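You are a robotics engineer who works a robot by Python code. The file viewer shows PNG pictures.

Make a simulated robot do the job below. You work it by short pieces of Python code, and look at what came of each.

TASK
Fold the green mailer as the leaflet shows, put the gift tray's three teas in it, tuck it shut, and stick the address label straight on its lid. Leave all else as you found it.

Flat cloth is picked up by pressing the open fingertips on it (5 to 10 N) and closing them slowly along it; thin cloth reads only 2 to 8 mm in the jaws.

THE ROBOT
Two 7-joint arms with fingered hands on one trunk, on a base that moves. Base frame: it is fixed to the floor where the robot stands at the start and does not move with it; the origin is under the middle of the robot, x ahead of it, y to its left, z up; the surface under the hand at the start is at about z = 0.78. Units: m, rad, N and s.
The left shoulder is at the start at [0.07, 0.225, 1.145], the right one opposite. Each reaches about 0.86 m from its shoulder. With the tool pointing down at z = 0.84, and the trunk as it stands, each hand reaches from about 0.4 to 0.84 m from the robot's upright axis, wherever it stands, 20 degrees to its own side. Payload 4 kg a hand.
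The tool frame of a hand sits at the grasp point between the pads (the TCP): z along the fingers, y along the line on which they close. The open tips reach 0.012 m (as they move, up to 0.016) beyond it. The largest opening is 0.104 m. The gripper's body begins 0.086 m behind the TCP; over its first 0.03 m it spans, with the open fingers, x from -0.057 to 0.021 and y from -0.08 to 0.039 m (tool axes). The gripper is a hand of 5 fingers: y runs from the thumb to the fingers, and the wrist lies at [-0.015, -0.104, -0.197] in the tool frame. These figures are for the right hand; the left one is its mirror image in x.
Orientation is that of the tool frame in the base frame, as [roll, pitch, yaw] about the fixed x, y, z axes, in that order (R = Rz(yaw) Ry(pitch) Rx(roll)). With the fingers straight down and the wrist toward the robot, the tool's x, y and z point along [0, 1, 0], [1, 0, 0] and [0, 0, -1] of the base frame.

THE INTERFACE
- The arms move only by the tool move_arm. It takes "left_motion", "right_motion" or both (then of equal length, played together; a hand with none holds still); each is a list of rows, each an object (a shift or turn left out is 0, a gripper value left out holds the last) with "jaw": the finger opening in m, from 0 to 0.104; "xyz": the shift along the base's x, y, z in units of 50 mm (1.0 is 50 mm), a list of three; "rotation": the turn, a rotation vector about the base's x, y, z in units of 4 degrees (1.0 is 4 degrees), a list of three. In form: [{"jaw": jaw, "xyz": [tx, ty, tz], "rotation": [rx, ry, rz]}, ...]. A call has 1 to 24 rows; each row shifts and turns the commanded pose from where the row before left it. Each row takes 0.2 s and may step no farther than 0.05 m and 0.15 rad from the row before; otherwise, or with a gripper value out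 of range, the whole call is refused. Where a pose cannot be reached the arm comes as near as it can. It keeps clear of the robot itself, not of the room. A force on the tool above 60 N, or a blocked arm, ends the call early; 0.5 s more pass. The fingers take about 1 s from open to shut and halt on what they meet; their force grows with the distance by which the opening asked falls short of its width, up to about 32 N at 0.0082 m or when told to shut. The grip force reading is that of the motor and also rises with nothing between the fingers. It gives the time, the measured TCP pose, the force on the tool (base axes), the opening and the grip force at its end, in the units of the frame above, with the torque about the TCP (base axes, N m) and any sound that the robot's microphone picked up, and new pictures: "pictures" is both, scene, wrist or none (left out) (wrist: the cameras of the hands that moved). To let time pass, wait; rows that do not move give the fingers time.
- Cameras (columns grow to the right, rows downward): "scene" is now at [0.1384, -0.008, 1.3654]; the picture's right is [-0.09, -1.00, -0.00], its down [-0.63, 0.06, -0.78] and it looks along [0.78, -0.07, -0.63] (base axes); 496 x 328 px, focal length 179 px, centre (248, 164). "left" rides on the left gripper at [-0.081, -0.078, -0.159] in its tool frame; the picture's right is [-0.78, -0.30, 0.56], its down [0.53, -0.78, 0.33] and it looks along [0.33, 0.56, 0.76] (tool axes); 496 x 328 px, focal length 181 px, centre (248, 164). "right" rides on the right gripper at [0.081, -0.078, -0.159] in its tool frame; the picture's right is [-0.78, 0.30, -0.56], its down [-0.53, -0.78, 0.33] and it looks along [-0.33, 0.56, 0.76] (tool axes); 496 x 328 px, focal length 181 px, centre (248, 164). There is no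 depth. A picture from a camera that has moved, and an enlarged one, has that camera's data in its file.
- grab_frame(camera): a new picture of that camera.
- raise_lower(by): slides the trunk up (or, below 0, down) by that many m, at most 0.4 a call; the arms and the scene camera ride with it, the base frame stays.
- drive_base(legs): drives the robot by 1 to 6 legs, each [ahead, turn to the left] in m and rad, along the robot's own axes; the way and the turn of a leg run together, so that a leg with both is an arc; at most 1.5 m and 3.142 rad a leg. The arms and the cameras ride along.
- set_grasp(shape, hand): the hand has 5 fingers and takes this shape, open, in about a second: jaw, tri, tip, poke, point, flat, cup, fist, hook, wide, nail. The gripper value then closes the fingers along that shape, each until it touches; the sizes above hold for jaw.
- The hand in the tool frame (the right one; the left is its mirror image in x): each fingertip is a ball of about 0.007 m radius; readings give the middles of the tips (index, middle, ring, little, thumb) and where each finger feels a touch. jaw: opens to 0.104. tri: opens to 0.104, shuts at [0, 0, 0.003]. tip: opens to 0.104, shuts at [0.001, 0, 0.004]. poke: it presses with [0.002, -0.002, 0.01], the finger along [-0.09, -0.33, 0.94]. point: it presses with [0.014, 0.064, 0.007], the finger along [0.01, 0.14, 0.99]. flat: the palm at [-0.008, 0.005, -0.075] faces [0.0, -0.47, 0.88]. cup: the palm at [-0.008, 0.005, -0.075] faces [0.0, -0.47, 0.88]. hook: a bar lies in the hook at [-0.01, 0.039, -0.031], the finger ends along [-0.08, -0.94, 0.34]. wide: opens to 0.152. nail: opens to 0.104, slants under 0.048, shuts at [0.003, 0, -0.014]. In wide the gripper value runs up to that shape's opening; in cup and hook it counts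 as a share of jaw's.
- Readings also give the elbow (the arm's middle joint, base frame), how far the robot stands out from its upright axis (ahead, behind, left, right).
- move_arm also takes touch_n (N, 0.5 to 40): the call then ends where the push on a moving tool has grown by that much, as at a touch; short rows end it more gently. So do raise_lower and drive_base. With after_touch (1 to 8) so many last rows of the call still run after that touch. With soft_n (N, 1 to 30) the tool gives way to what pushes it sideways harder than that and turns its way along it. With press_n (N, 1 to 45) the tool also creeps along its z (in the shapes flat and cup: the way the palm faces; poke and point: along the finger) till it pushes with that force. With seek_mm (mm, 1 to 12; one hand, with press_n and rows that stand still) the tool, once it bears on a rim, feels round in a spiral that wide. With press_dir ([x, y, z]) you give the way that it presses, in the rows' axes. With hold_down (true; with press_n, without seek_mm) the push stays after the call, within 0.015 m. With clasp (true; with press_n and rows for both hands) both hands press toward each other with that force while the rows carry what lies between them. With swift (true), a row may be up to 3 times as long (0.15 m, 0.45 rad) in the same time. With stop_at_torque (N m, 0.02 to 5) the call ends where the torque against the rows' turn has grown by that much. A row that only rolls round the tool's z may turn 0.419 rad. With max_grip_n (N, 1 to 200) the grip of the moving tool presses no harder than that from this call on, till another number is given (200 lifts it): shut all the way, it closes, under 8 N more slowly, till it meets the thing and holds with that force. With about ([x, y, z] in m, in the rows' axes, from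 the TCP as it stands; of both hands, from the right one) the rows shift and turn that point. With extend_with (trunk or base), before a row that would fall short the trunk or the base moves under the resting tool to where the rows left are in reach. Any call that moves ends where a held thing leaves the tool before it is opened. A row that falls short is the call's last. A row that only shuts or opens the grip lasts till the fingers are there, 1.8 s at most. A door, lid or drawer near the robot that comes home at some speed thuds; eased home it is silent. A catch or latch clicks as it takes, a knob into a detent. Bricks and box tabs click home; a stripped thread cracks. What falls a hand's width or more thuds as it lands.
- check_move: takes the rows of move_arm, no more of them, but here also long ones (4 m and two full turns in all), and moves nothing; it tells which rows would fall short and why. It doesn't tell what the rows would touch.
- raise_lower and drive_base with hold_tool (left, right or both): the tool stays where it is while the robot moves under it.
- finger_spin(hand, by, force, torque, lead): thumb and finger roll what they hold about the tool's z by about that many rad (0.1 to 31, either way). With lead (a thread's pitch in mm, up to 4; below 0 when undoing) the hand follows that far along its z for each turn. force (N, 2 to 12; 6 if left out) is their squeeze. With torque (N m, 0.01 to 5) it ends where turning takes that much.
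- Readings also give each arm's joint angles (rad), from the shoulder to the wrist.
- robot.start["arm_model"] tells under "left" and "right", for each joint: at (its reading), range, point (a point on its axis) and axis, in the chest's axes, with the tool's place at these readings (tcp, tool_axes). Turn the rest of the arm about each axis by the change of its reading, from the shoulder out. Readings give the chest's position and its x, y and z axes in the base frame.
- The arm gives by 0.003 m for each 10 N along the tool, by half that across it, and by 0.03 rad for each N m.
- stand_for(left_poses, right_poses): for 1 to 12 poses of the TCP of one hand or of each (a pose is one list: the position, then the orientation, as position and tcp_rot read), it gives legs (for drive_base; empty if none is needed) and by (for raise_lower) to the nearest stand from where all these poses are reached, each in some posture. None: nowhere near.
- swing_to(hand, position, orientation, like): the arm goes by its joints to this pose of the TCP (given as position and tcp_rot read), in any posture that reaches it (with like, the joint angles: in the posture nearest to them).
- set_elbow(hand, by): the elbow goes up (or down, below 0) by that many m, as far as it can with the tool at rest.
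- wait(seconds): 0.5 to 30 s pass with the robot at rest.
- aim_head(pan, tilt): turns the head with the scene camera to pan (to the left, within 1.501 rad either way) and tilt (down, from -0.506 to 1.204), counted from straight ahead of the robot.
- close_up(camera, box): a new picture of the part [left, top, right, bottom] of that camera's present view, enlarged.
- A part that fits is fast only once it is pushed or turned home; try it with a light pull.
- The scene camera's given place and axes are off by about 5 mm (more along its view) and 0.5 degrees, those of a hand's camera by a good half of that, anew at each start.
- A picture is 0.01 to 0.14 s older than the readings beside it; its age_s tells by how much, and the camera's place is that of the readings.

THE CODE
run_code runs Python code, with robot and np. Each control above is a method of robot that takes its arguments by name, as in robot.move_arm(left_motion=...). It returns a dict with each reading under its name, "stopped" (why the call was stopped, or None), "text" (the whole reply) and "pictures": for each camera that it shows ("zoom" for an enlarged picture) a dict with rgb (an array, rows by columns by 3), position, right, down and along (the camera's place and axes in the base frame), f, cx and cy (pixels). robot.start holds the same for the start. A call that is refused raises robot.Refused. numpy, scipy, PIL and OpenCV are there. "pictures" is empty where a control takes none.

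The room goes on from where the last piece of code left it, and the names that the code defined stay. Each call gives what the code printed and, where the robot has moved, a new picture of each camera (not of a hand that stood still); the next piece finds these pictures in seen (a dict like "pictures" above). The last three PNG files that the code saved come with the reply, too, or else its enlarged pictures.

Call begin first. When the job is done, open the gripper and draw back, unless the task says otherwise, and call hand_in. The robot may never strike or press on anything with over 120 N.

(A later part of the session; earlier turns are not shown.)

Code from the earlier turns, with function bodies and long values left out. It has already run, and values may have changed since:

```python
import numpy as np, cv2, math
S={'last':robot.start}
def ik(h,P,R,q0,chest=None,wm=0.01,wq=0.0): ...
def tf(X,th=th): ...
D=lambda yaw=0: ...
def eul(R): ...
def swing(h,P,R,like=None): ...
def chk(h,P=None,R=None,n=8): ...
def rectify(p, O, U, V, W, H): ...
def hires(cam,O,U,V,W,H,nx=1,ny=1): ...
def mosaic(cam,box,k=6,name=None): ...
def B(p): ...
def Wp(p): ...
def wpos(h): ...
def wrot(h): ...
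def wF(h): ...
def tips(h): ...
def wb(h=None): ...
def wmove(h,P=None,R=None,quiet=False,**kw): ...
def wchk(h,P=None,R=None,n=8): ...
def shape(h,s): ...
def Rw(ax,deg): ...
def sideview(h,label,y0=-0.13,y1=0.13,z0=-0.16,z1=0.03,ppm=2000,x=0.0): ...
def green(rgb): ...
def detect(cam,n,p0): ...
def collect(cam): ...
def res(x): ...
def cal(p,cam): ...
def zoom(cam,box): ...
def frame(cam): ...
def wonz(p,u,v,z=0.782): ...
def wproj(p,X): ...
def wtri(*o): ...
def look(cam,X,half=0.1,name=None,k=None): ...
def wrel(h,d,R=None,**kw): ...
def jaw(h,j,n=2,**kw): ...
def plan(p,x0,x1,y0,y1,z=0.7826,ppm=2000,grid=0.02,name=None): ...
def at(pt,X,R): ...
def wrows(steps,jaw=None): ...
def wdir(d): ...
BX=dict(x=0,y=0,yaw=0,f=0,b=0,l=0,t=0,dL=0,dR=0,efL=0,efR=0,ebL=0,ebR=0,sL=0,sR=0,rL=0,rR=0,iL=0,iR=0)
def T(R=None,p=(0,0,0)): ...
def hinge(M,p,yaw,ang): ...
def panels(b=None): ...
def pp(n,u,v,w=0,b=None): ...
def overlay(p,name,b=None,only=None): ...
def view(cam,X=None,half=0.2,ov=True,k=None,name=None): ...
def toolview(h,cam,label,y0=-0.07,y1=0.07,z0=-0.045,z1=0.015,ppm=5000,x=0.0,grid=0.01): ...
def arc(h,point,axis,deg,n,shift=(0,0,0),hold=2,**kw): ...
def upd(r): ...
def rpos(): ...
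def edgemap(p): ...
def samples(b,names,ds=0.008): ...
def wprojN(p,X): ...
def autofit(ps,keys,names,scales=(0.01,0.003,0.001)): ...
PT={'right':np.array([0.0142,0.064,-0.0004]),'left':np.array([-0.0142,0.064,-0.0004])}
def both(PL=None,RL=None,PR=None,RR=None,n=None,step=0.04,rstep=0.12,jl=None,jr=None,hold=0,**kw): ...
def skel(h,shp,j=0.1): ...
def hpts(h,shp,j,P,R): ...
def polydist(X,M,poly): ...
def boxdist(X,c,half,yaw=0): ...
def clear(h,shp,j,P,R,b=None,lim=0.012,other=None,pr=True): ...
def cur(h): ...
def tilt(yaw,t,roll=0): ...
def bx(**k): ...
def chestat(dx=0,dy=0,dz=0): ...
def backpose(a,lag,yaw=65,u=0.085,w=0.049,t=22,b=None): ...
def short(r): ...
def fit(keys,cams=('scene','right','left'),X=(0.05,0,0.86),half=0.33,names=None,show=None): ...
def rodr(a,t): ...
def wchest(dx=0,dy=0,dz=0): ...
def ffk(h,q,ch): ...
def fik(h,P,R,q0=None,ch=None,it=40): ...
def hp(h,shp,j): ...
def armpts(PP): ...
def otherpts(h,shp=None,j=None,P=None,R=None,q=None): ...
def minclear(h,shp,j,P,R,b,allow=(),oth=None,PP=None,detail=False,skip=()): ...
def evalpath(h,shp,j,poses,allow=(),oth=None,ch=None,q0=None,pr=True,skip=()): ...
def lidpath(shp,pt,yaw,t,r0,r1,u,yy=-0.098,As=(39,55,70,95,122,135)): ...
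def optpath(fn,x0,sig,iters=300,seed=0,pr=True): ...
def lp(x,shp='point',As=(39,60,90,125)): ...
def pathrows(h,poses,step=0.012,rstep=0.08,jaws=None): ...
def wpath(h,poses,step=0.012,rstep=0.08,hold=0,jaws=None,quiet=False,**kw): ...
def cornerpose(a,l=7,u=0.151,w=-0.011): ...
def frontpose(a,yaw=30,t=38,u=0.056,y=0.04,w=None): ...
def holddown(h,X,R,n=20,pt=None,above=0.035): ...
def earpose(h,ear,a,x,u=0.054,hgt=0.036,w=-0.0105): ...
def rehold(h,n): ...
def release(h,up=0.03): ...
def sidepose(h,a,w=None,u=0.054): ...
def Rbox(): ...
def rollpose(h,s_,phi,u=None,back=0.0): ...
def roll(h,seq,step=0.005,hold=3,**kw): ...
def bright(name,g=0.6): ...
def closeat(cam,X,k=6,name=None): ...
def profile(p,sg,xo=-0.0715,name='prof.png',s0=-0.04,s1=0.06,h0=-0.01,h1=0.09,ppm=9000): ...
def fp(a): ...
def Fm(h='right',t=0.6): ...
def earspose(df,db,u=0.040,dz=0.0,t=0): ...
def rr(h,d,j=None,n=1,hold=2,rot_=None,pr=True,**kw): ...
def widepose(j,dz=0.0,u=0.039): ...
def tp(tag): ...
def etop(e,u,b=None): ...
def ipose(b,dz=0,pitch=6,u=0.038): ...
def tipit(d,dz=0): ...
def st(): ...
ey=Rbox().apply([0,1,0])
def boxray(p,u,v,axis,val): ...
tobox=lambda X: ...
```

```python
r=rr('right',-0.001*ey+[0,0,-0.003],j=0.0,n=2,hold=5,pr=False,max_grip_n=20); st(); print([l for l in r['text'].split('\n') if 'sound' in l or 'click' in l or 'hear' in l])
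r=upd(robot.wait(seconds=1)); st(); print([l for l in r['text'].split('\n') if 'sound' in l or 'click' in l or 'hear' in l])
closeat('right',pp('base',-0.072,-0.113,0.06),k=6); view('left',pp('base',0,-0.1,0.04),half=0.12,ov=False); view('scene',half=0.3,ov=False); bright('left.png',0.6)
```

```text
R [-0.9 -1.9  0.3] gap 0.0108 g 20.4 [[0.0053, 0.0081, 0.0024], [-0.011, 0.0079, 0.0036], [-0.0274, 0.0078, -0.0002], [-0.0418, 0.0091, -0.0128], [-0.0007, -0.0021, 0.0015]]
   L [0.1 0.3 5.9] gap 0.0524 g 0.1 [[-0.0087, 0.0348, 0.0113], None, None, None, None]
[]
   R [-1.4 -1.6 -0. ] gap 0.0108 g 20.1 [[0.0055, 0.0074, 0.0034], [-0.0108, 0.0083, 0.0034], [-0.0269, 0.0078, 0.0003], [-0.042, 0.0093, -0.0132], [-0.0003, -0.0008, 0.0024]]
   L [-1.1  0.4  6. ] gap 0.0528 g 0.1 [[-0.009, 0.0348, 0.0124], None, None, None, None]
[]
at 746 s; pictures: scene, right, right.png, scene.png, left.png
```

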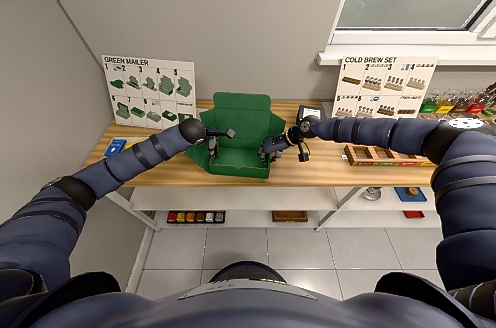

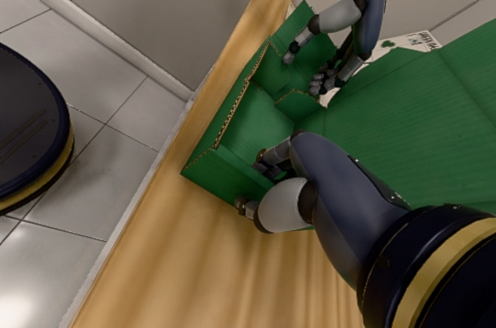

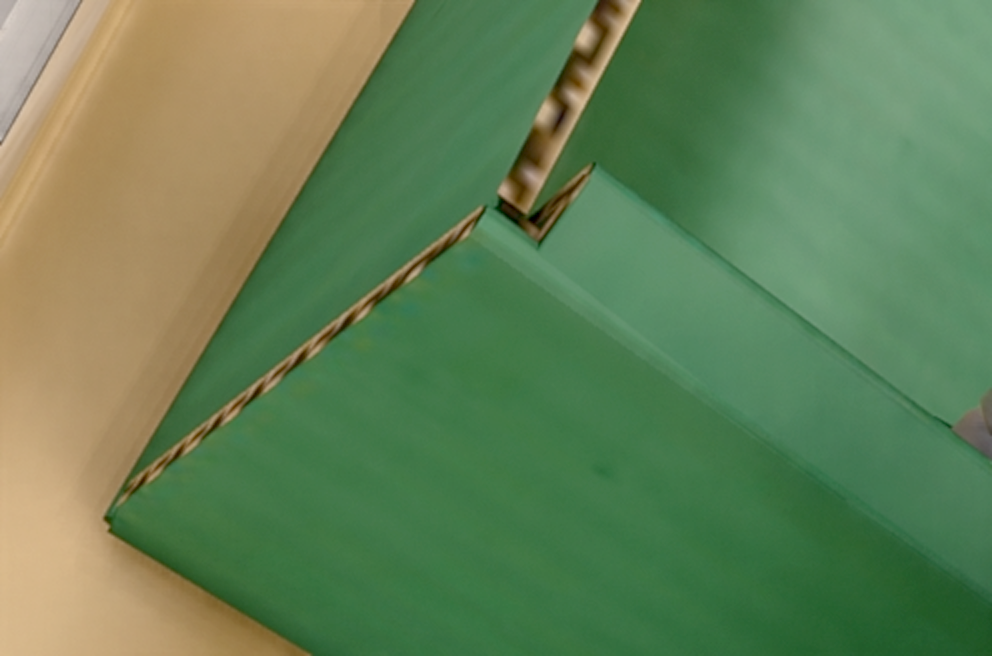

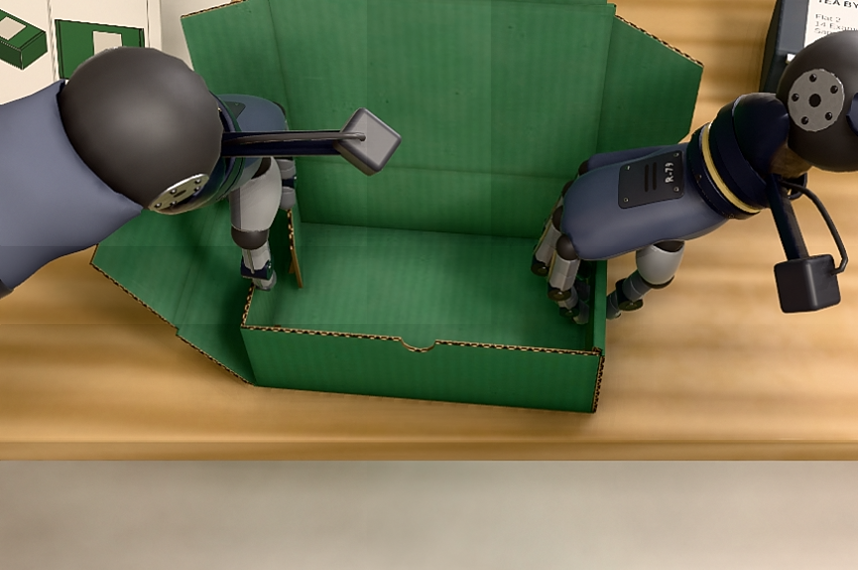

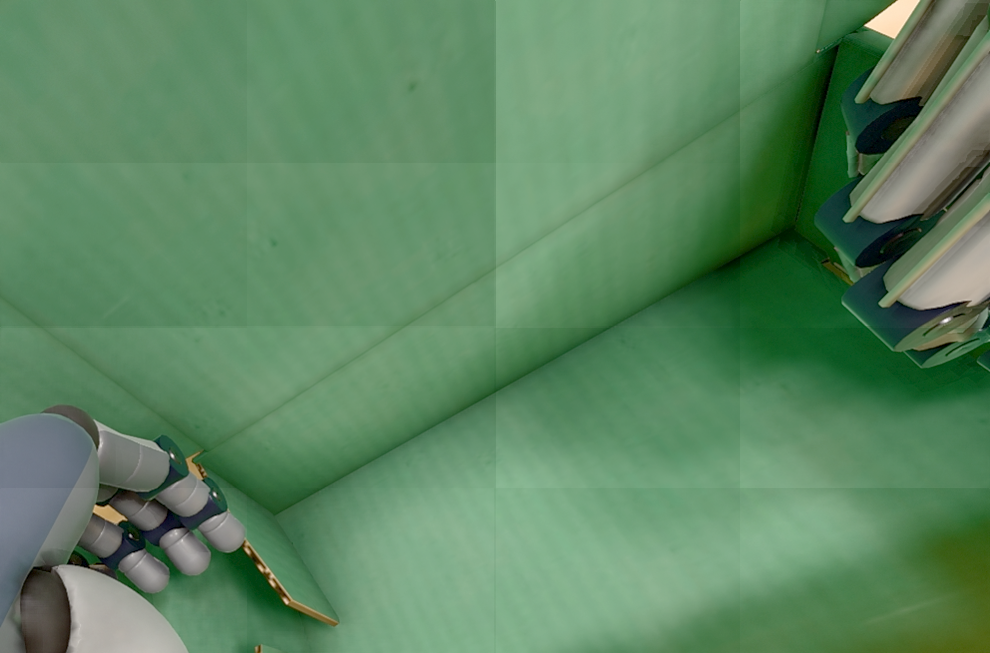

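```python
print([k for k in S.keys() if not k.startswith(('left','right'))])
for k in S:
    if 'sound' in k or 'hear' in k or 'mic' in k: print(k,S[k])
fit(['x','y','yaw'],show=[])
closeat('left',pp('base',0.045,-0.108,0.003),k=10); bright('left.png',0.8)
```

```text
['last', 'stopped', 'text', 'time_s', 'trunk travel left (down, up)', 'robot x, y, heading', 'stands out', 'chest position', 'chest axes', 'head pan, tilt', 'arm_model', 'stopped in row 9 (left hand)', 'stopped in row 10 (right hand)', 'stopped in row 15 (left hand)', 'xpoint', 'xflat']
{'x': 0.0597, 'y': 0.021, 'yaw': -5.9031} inliers 0.26
at 746 s; pictures: scene.png, right.png, left.png
```

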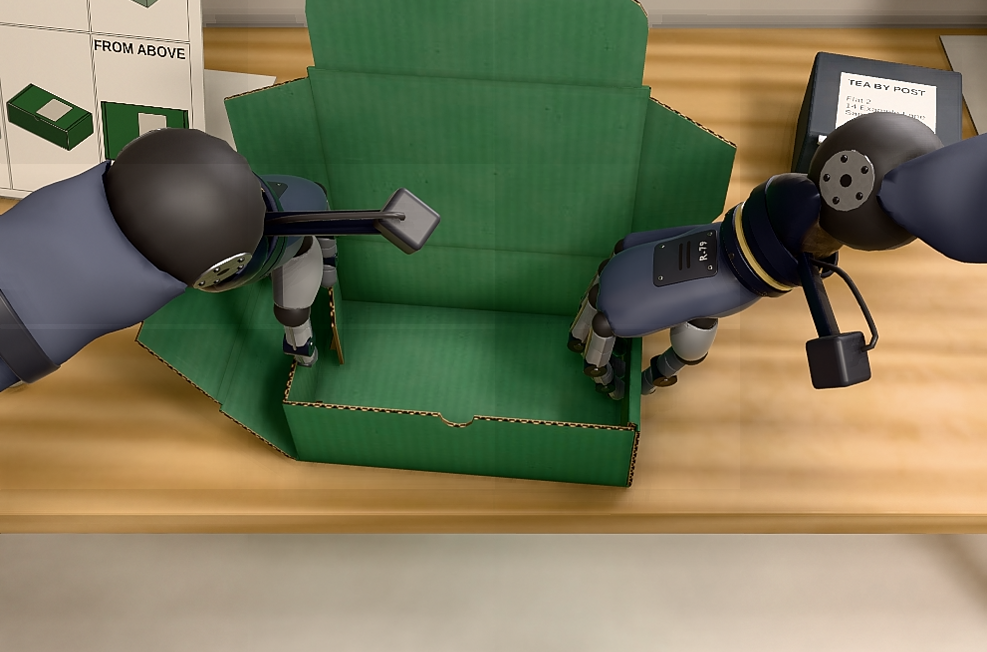

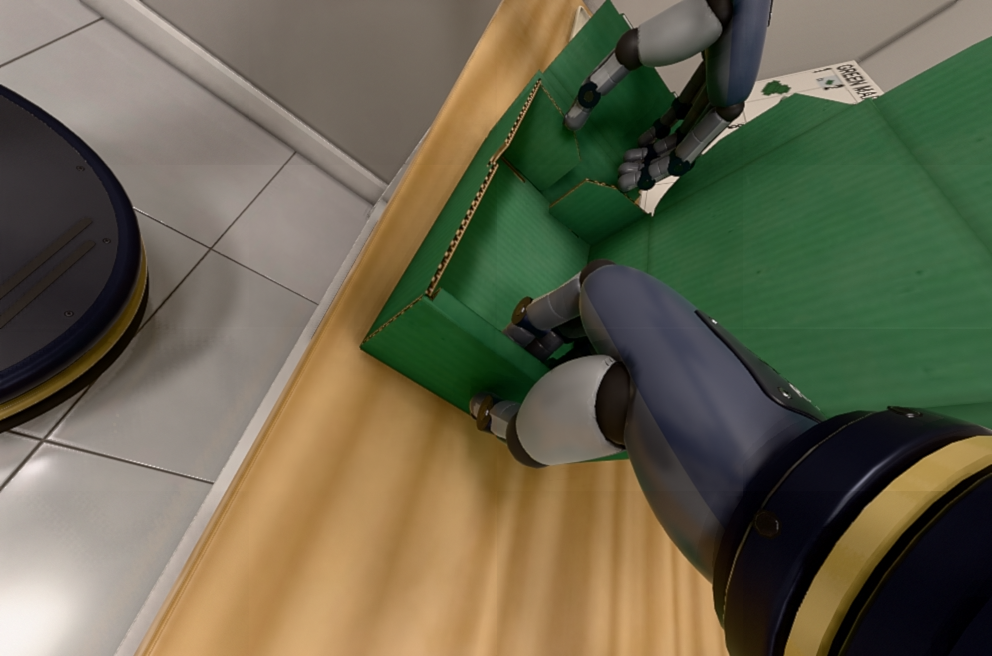

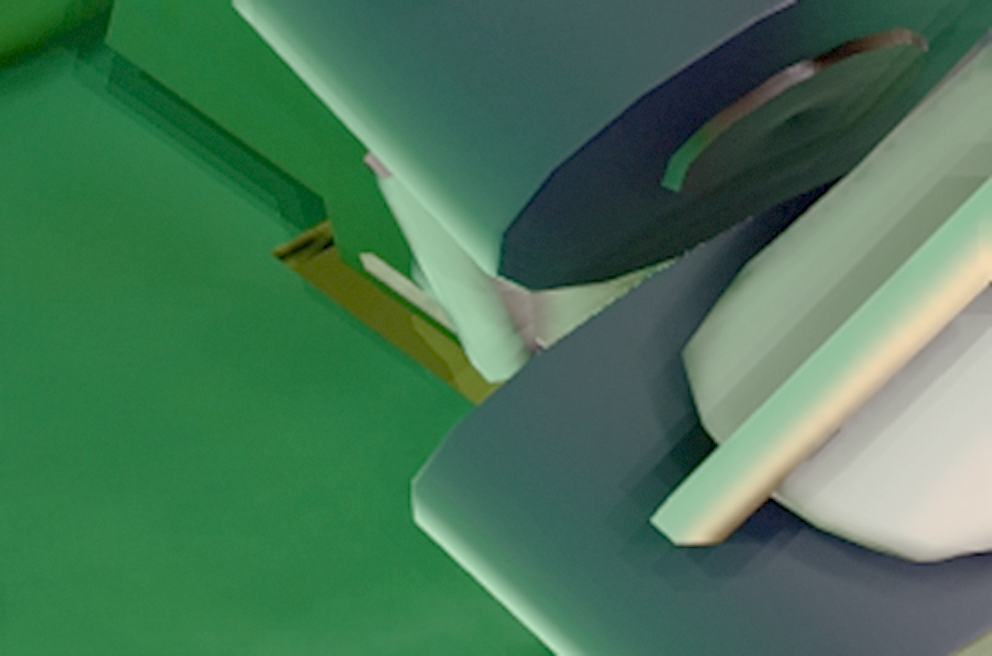

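```python
z=closeat('right',pp('base',-0.072,-0.113,0.066),k=12)
print(np.round(wproj(z,pp('base',-0.0715,-0.116,0.069))),np.round(wproj(z,pp('base',-0.0715,-0.109,0.069))),np.round(wproj(z,pp('base',-0.0715,-0.116,0.076))))
z2=closeat('scene',pp('base',-0.072,-0.113,0.05),k=10)
p=view('scene',np.array([0.28,0.42,0.92]),half=0.25,ov=False,name='leaf.png')
```

```text
[522. 373.] [601. 219.] [635. 293.]
at 746 s; pictures: right.png, scene.png, leaf.png
```

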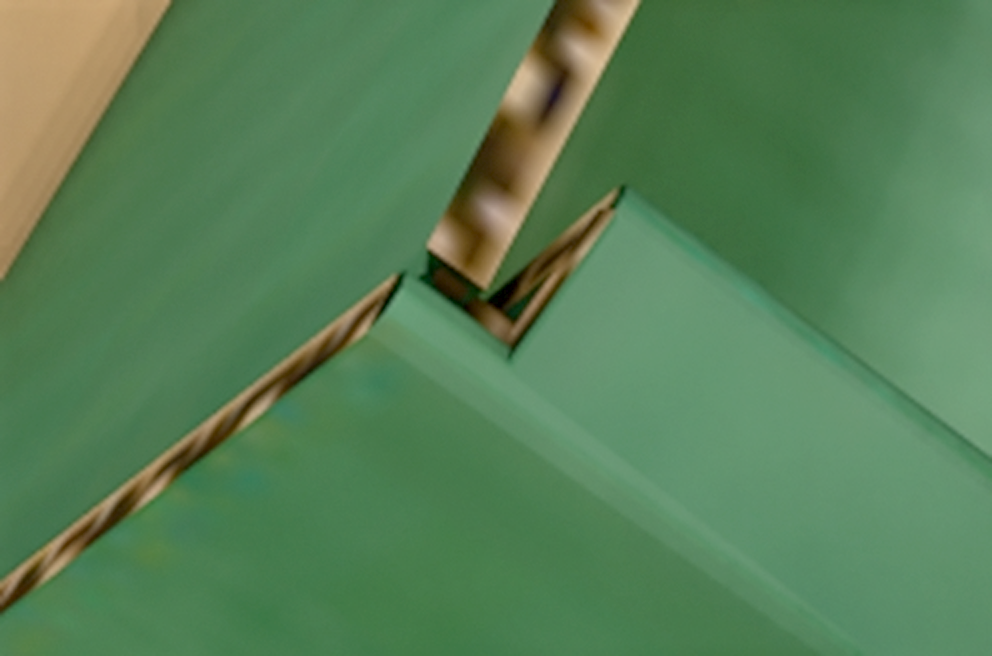

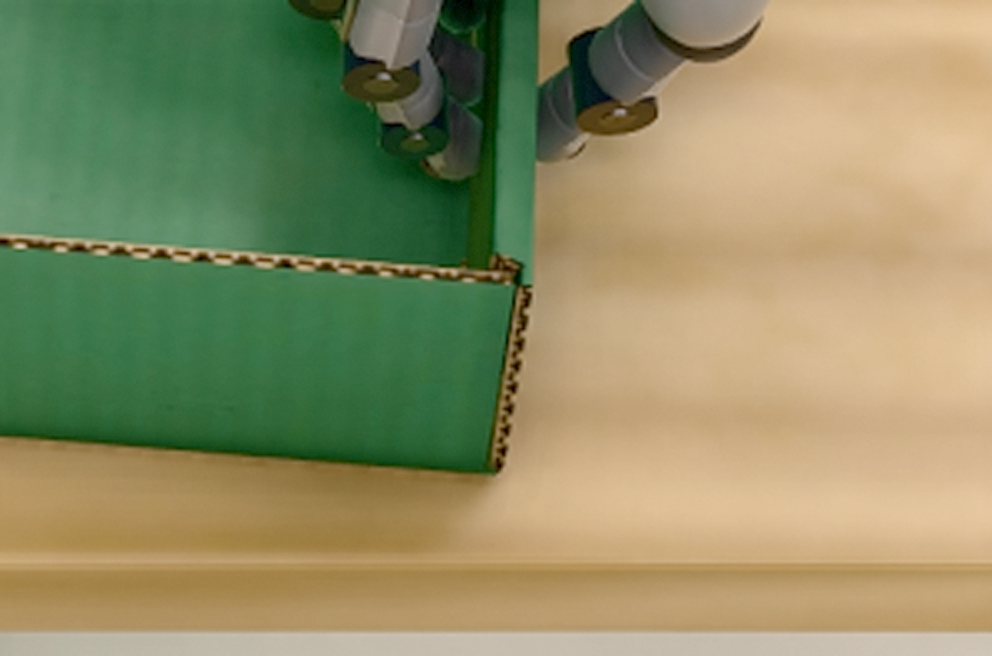

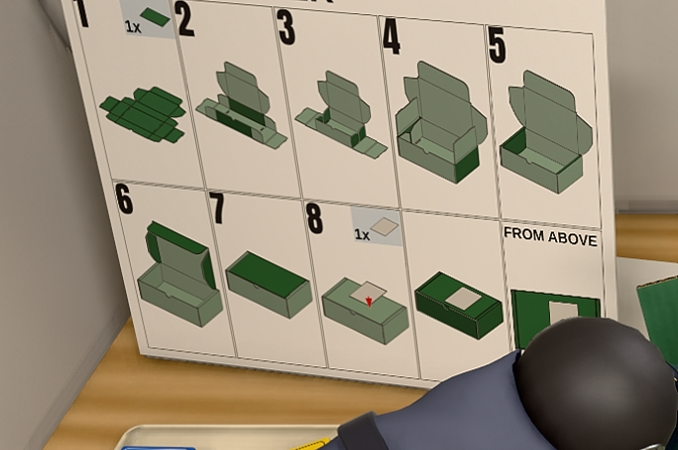

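```python
def snd(r):
    known=('time_s','left','right','trunk','robot x','stands out','chest','head')
    x=[l for l in r['text'].split('\n') if not l.startswith(known)]
    if x: print('   >>',x)
r=rr('right',[0,0,0],j=0.0,n=1,hold=3,pr=False,max_grip_n=32); snd(r); st()
for k in range(4):
    r=rr('right',[0,0,-0.002],n=2,hold=3,pr=False); snd(r); st()
    if 'click' in r['text'] or abs(wF('right')[2])>28: break
z=closeat('right',pp('base',-0.072,-0.113,0.066),k=12)
closeat('left',pp('base',0.045,-0.108,0.003),k=10); bright('left.png',0.8)
```

```text
R [-1.5 -0.9  0. ] gap 0.0078 g 31.7 [[0.0071, 0.0078, 0.0027], [-0.0109, 0.0071, 0.0035], [-0.0271, 0.0078, 0.0003], [-0.0433, 0.009, -0.0122], [-0.0005, -0.0018, 0.0009]]
   L [-0.7  0.3  5.6] gap 0.0527 g 0.1 [[-0.0076, 0.0363, 0.011], None, None, None, None]
   R [ 0.  -0.1  1.2] gap 0.0078 g 32.1 [[0.0074, 0.0082, 0.0035], [-0.0103, 0.008, 0.0027], [-0.0283, 0.0073, -0.0012], [-0.0439, 0.008, -0.012], [0.0003, -0.0009, 0.0018]]
   L [-0.4  0.4  6. ] gap 0.0527 g 0.1 [[-0.0085, 0.0355, 0.0121], None, None, None, None]
   R [-1.  -0.8  5.7] gap 0.0078 g 31.4 [[0.0063, 0.0069, 0.0032], [-0.0109, 0.0079, 0.0032], [-0.0276, 0.0078, -0.0002], [-0.0435, 0.008, -0.0114], [-0.0001, -0.0022, 0.0022]]
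   L [0.2 0.3 4.4] gap 0.0527 g 0.1 [[-0.0074, 0.0365, 0.0117], None, None, None, None]
   R [-1.9 -1.8  9.3] gap 0.0082 g 32.5 [[0.0056, 0.0073, 0.0026], [-0.0099, 0.0065, 0.0033], [-0.0282, 0.0084, -0.0008], [-0.0436, 0.0084, -0.0126], [-0.0002, -0.0019, 0.002]]
   L [1.  0.4 5.3] gap 0.0527 g 0.0 [[-0.0082, 0.036, 0.0123], None, None, None, None]
   R [-1.  -2.3 12.4] gap 0.0082 g 31.9 [[0.0066, 0.0077, 0.003], [-0.0098, 0.0068, 0.0026], [-0.0293, 0.0079, -0.0007], [-0.0423, 0.0081, -0.0115], [0.0, -0.002, 0.0016]]
   L [1.1 0.1 4.2] gap 0.0529 g 0.1 [[-0.0085, 0.0352, 0.0118], None, None, None, None]
at 752 s; pictures: scene, right.png, left.png
```

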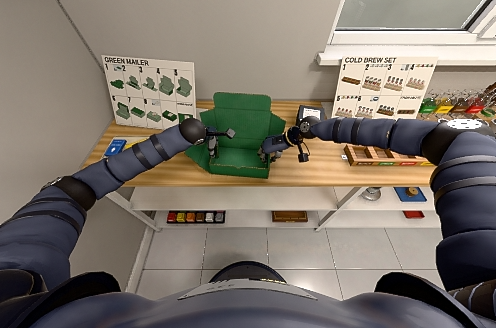

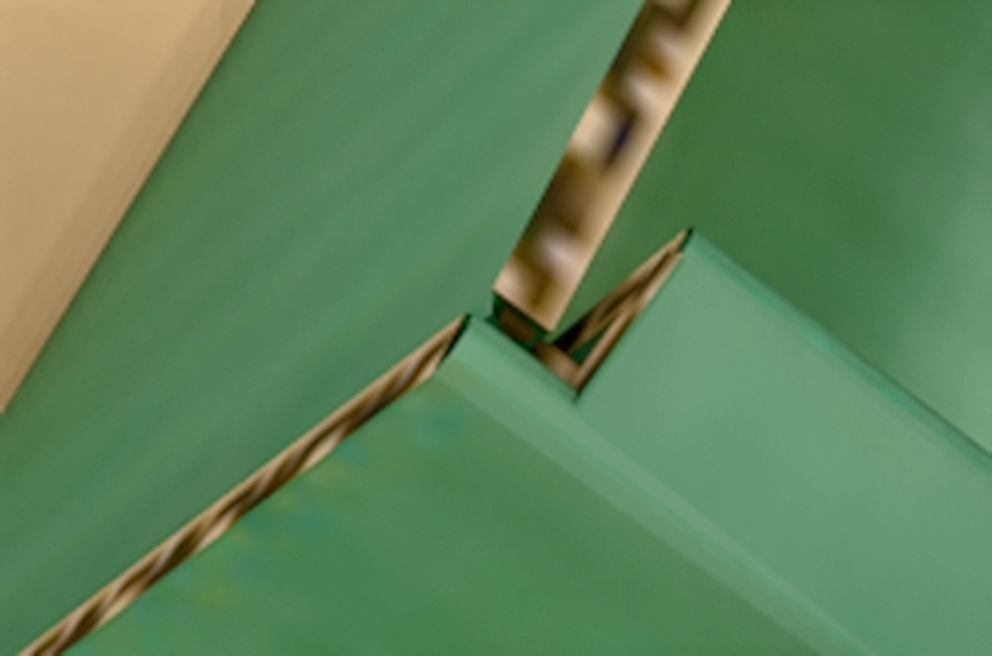

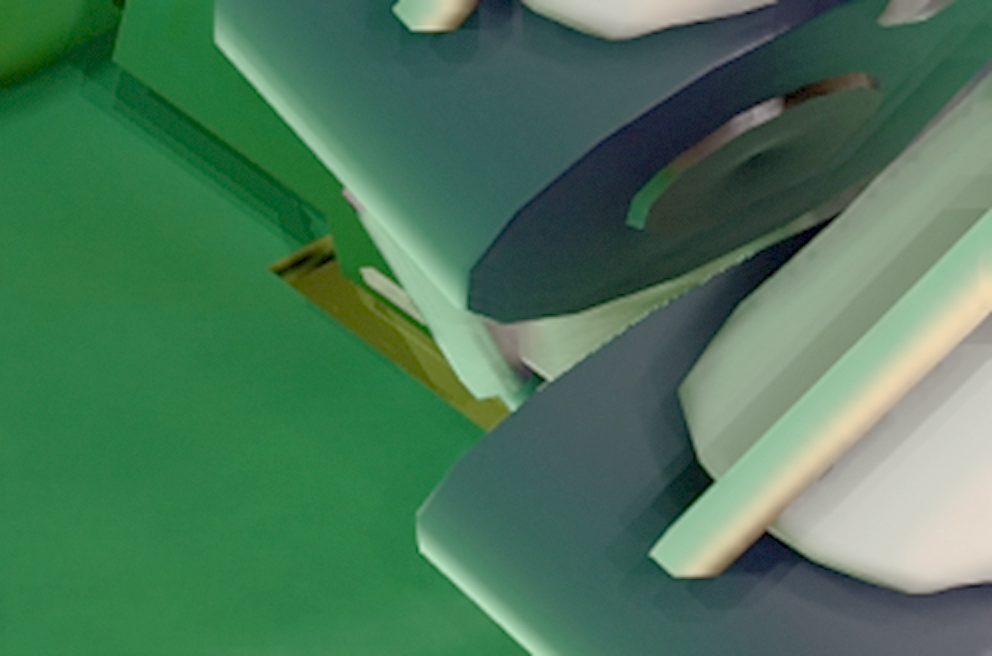

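```python
for k in range(5):
    r=rr('right',[0,0,-0.002],n=2,hold=3,pr=False); snd(r); print(np.round(wpos('right'),4),S['right_mean force'],S['right_finger_gap'],S['left_mean force'])
    if 'click' in r['text'] or abs(wF('right')[2])>26: break
z=closeat('right',pp('base',-0.072,-0.113,0.066),k=12)
closeat('left',pp('base',0.045,-0.108,0.003),k=10); bright('left.png',0.8)
```

```text
[ 0.0374 -0.0915  0.8141] [-6.2, -3.35, 16.16] 0.0093 [0.7, 0.81, 3.0]
[ 0.0375 -0.0915  0.814 ] [-6.37, -2.92, 18.15] 0.0094 [-1.02, 0.48, 3.59]
[ 0.0375 -0.0913  0.8137] [-6.1, -3.48, 21.83] 0.0095 [-0.74, 0.58, 3.48]
[ 0.0376 -0.0913  0.8136] [-7.4, -3.53, 23.06] 0.0096 [-1.25, 0.74, 3.92]
[ 0.0374 -0.0915  0.8129] [-7.85, -4.33, 28.23] 0.0101 [0.08, 0.68, 2.26]
at 758 s; pictures: scene, right.png, left.png
```

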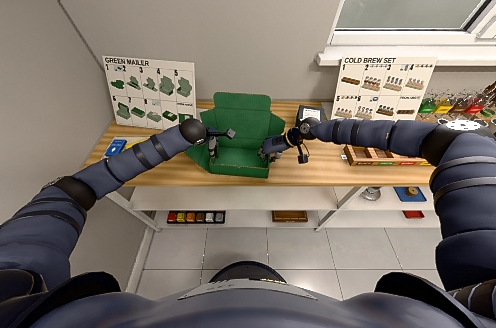

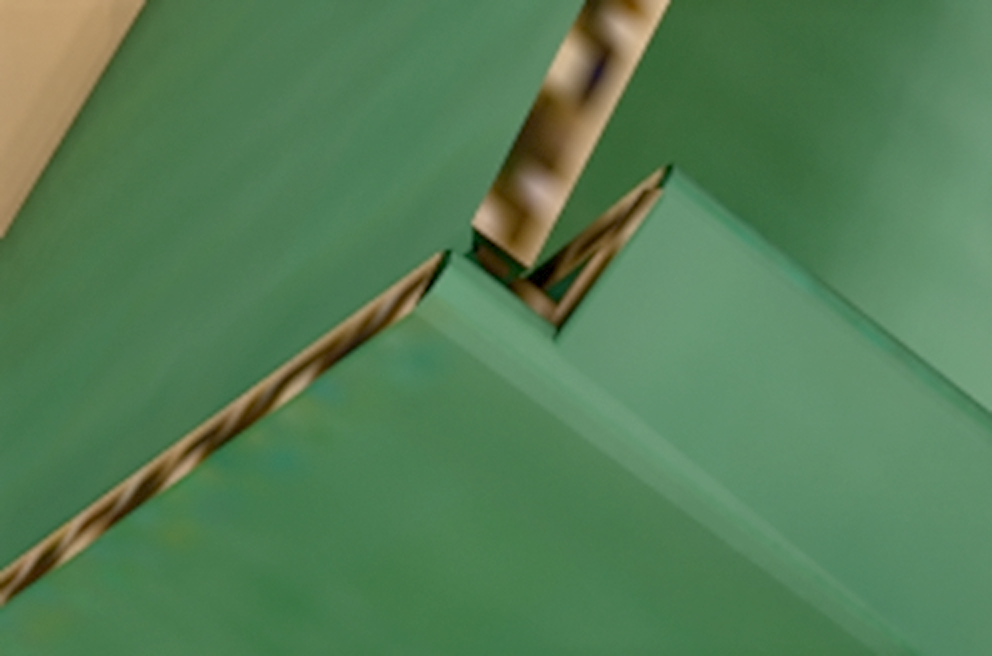

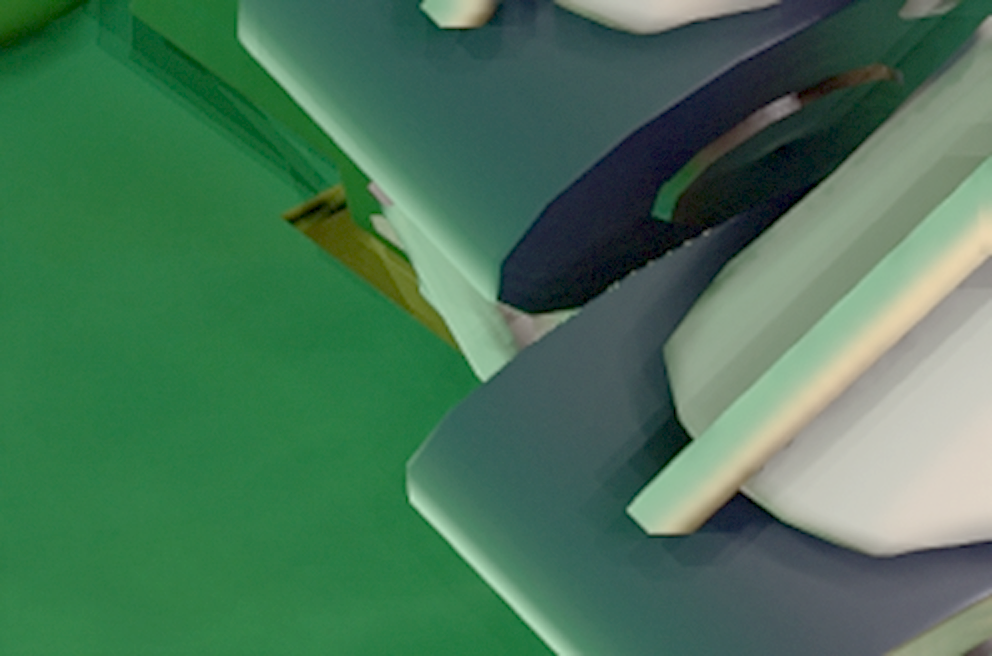

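```python
for k in range(6):
    r=rr('right',[0,0,0.003],n=2,hold=2,pr=False); snd(r); print(np.round(wpos('right'),4),S['right_mean force'])
    if wF('right')[2]<7: break
for g in (12,5):
    r=rr('right',[0,0,0],j=0.0,n=1,hold=4,pr=False,max_grip_n=g); snd(r); st()
z=closeat('right',pp('base',-0.072,-0.113,0.066),k=12)
closeat('left',pp('base',0.045,-0.108,0.003),k=10); bright('left.png',0.8)
```

```text
[ 0.0374 -0.0915  0.8131] [-7.73, -3.32, 22.0]
[ 0.0372 -0.0917  0.8134] [-3.57, -0.71, 15.69]
[ 0.0375 -0.0922  0.8145] [-2.05, 0.56, 10.45]
[ 0.0375 -0.0921  0.8147] [-1.74, -0.79, 6.93]
   R [-0.3 -1.2  7.2] gap 0.0094 g 11.9 [[0.0058, 0.007, 0.004], [-0.0112, 0.0081, 0.0026], [-0.0268, 0.008, 0.0004], [-0.0427, 0.0078, -0.0122], [-0.0006, -0.0024, 0.0012]]
   L [-1.7  0.   4.9] gap 0.0527 g 0.1 [[-0.0073, 0.0361, 0.0124], None, None, None, None]
   R [ 0.1 -0.1  6.4] gap 0.0101 g 5.1 [[0.0055, 0.0078, 0.0035], [-0.0115, 0.0083, 0.0029], [-0.0273, 0.0079, -0.0004], [-0.0419, 0.0078, -0.0122], [-0.0009, -0.0026, 0.0033]]
   L [-2.   0.1  5.5] gap 0.0523 g 0.2 [[-0.0066, 0.0361, 0.0118], None, None, None, None]
at 764 s; pictures: scene, right.png, left.png
```

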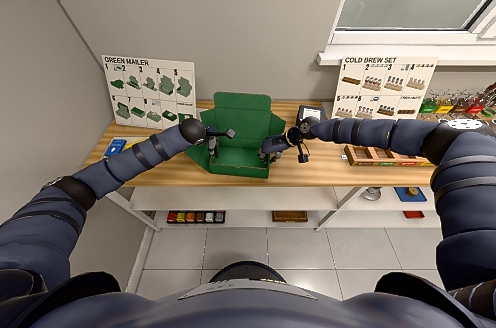

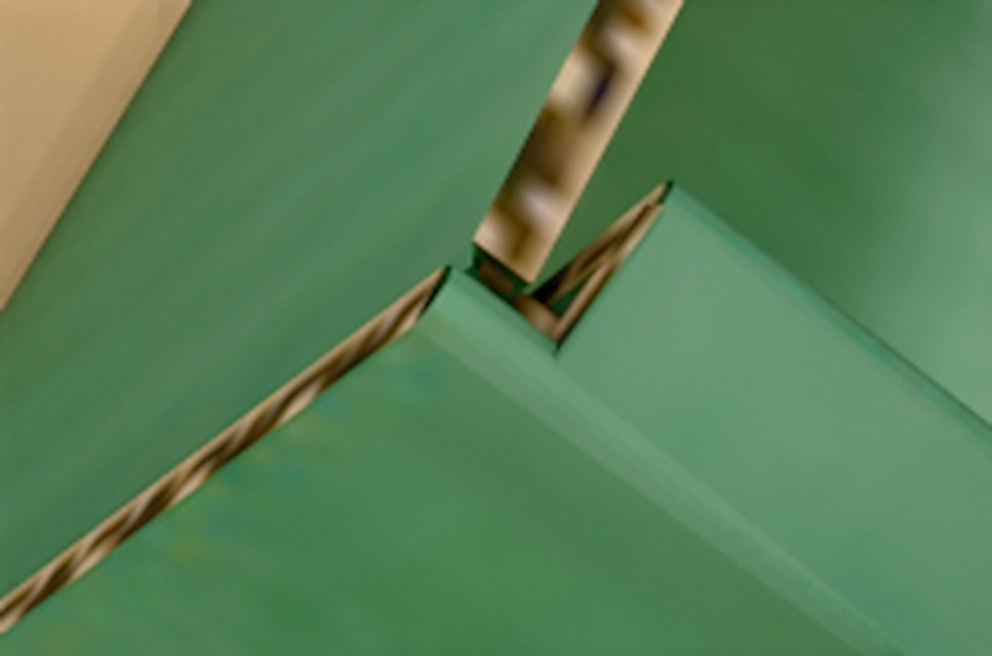

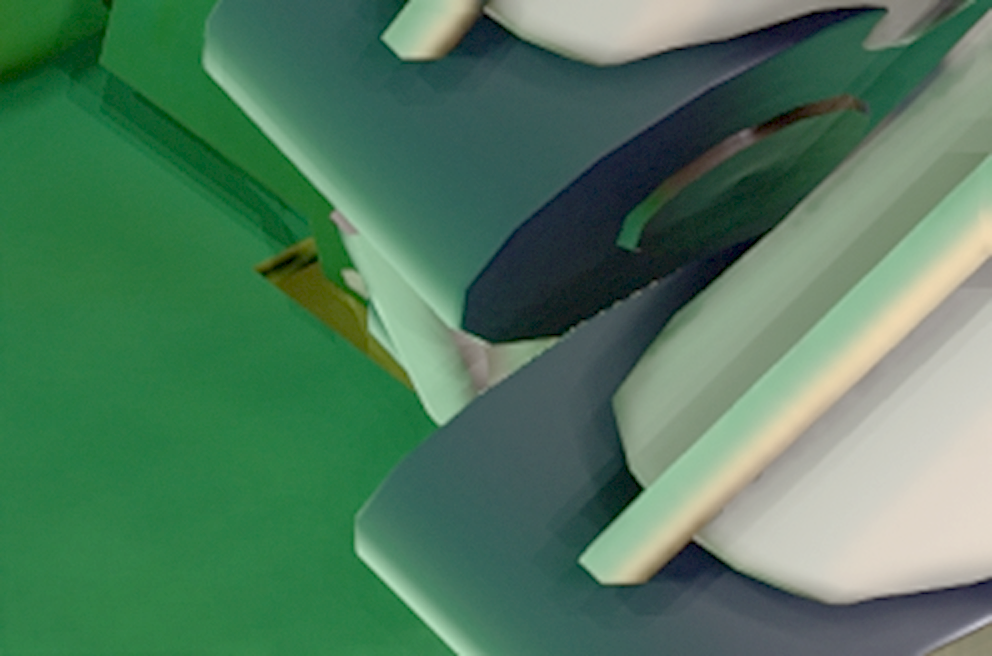

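```python
r=rr('right',[0,0,0],j=0.0125,n=1,hold=4,pr=False,max_grip_n=12); snd(r); st()
r=upd(robot.wait(seconds=1)); snd(r); st()
z=closeat('right',pp('base',-0.072,-0.113,0.066),k=12)
closeat('left',pp('base',0.045,-0.108,0.003),k=10); bright('left.png',0.8)
```

```text
R [-0.4  0.7  1.2] gap 0.012 g 0.1 [[0.0048, 0.009, 0.0052], [-0.0111, 0.0097, 0.0041], [-0.0273, 0.0096, 0.001], None, [0.0004, -0.0021, 0.0032]]
   L [-2.3  0.2  5.3] gap 0.0529 g 0.1 [[-0.0069, 0.036, 0.0112], None, None, None, None]
   R [-0.1  1.   0.3] gap 0.0121 g 0.1 [[0.0066, 0.0079, 0.0046], [-0.0113, 0.0077, 0.0043], None, None, None]
   L [-2.   0.3  5.7] gap 0.053 g 0.0 [[-0.0056, 0.0354, 0.012], None, None, None, None]
at 768 s; pictures: scene, right.png, left.png
```

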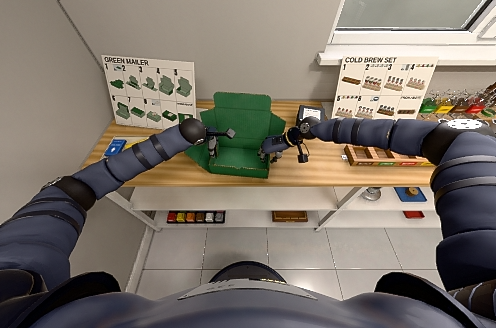

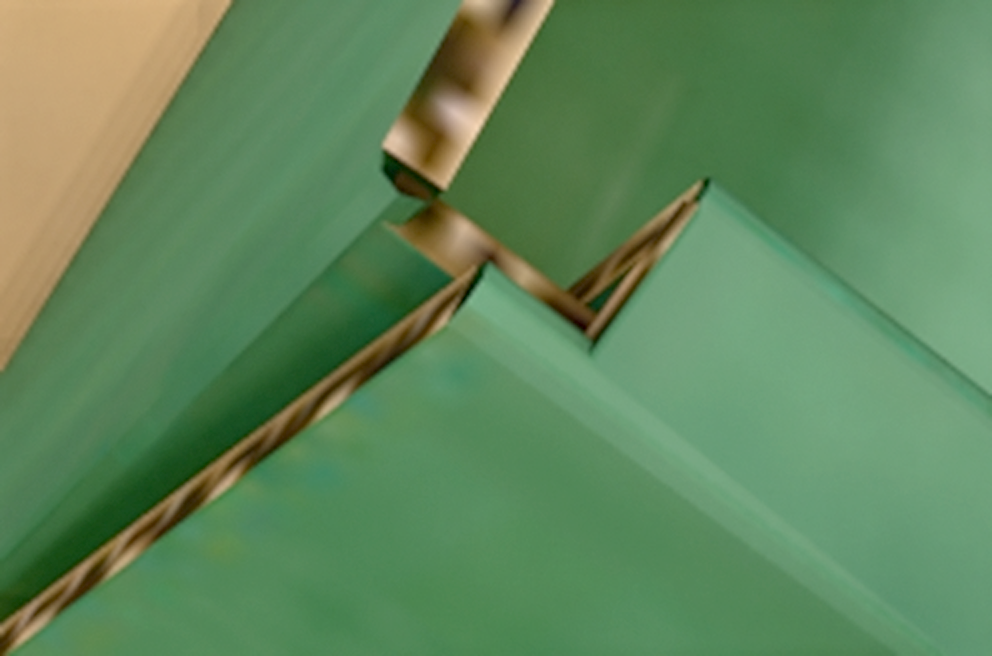

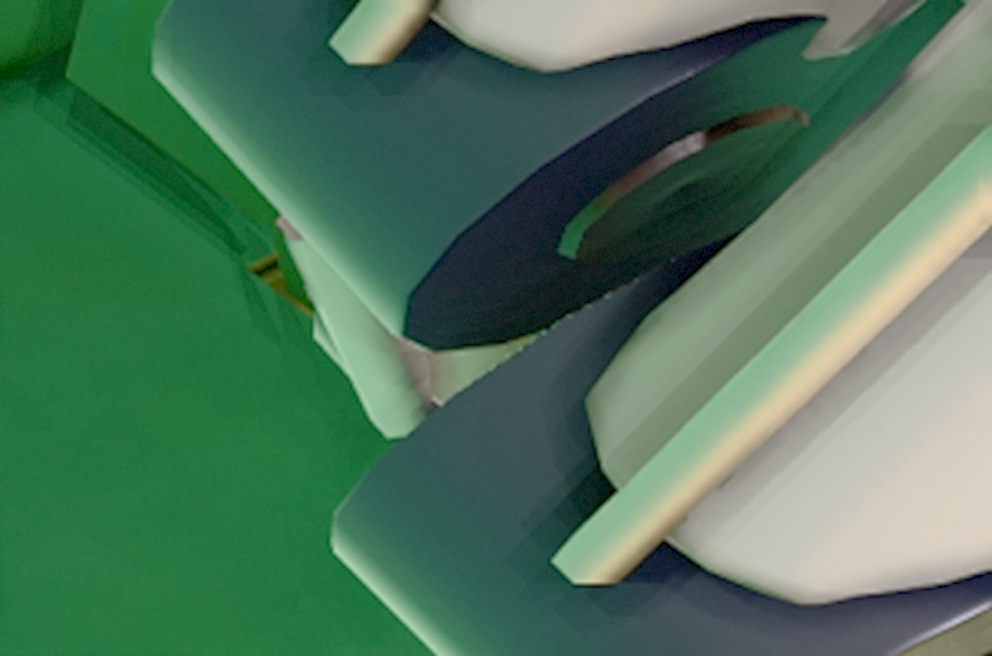

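```python
rr('left',[0,0,0.012],n=3,hold=0); rr('left',[-0.02,-0.005,0.05],n=3,hold=2); st()
BX.update(sR=90,rR=68,iR=110,f=87,b=87)
fit(['x','y','yaw','f','b','l','dR','sL'],show=['scene'])
oth=otherpts('right')
res=[]
for yaw in (-20,-35,-50,-65,-80):
    for t in (0,10,20,30):
        for roll_ in (0,15,-15):
            R=tilt(yaw,t,roll_); P=at(PT['left'],pp('base',-0.056,-0.1095,0.079),R)
            q,e,PP=fik('left',P,R); d=minclear('left','point',0.1,P,R,BX,[('index','rR'),('index','iR'),('index','sR'),('index','efR'),('index','f')],oth,PP,True)
            res.append((round(d[0][0],4),yaw,t,roll_,round(e,4),d[0][1:],np.round(q,2)))
for r_ in sorted(res,key=lambda t:-t[0])[:14]: print(r_)
```

```text
left [0.0671 0.1285 0.8653] F [-0.1  0.5  0.1] gap 0.053 g 0.0 touch None  
left [0.0476 0.1232 0.9165] F [ 0.3  0.6 -0.8] gap 0.0529 g 0.0 touch None  
   R [ 0.  -0.2  0.8] gap 0.0112 g 0.1 [[0.0057, 0.0078, 0.0049], [-0.0112, 0.0072, 0.0045], None, None, [0.0006, -0.0083, 0.0036]]
   L [-0.1  0.   0.1] gap 0.0529 g 0.0 None
{'x': 0.063, 'y': 0.0152, 'yaw': -6.8828, 'f': 87.5091, 'b': 89.2921, 'l': 0.306, 'dR': 9.278, 'sL': 55.2489} inliers 0.31
(np.float64(0.0172), -20, 20, 15, np.float64(0.0002), (np.str_('index'), 'OTHER'), array([ 0.8 ,  0.24, -1.56,  1.96, -0.22, -1.62,  1.19]))
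(np.float64(0.0172), -20, 30, 0, np.float64(0.0001), (np.str_('index'), 'OTHER'), array([ 0.57,  0.4 , -1.4 ,  1.98, -0.46, -1.18,  1.28]))
(np.float64(0.0172), -35, 20, 15, np.float64(0.0), (np.str_('index'), 'OTHER'), array([ 0.75,  0.41, -1.45,  2.03, -0.16, -1.28,  0.96]))
(np.float64(0.0172), -50, 20, 15, np.float64(0.0002), (np.str_('index'), 'OTHER'), array([ 0.71,  0.54, -1.32,  2.02,  0.04, -0.93,  0.67]))
(np.float64(0.0171), -20, 20, 0, np.float64(0.0), (np.str_('index'), 'OTHER'), array([ 0.67,  0.38, -1.39,  2.02, -0.17, -1.31,  1.19]))
(np.float64(0.0169), -35, 10, 15, np.float64(0.0), (np.str_('index'), 'OTHER'), array([ 0.86,  0.36, -1.44,  2.02,  0.11, -1.41,  0.88]))
(np.float64(0.0166), -20, 10, 15, np.float64(0.0003), (np.str_('index'), 'OTHER'), array([ 1.06,  0.21, -1.67,  1.95,  0.18, -1.66,  1.3 ]))
(np.float64(0.0166), -20, 30, 15, np.float64(0.0001), (np.str_('thumb'), 'f'), array([ 0.69,  0.27, -1.57,  1.91, -0.5 , -1.52,  1.25]))
(np.float64(0.0166), -50, 10, 15, np.float64(0.0001), (np.str_('index'), 'OTHER'), array([ 0.82,  0.48, -1.32,  2.01,  0.27, -1.13,  0.56]))
(np.float64(0.016), -35, 20, 0, np.float64(0.0002), (np.str_('index'), 'OTHER'), array([ 0.62,  0.5 , -1.24,  2.02,  0.05, -0.98,  0.88]))
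(np.float64(0.016), -65, 20, 15, np.float64(0.0001), (np.str_('thumb'), 'f'), array([ 0.79,  0.62, -1.31,  1.92,  0.42, -0.63,  0.3 ]))
(np.float64(0.0158), -35, 30, 15, np.float64(0.0001), (np.str_('thumb'), 'f'), array([ 0.63,  0.44, -1.46,  1.99, -0.46, -1.14,  1.09]))
(np.float64(0.0154), -20, 20, -15, np.float64(0.0), (np.str_('index'), 'OTHER'), array([ 0.51,  0.47, -1.18,  2.02, -0.04, -0.97,  1.13]))
(np.float64(0.0144), -20, 10, 0, np.float64(0.0001), (np.str_('index'), 'OTHER'), array([ 0.79,  0.35, -1.37,  2.02,  0.12, -1.42,  1.14]))
at 770 s; pictures: scene, left, right.png, left.png, scene.png
```

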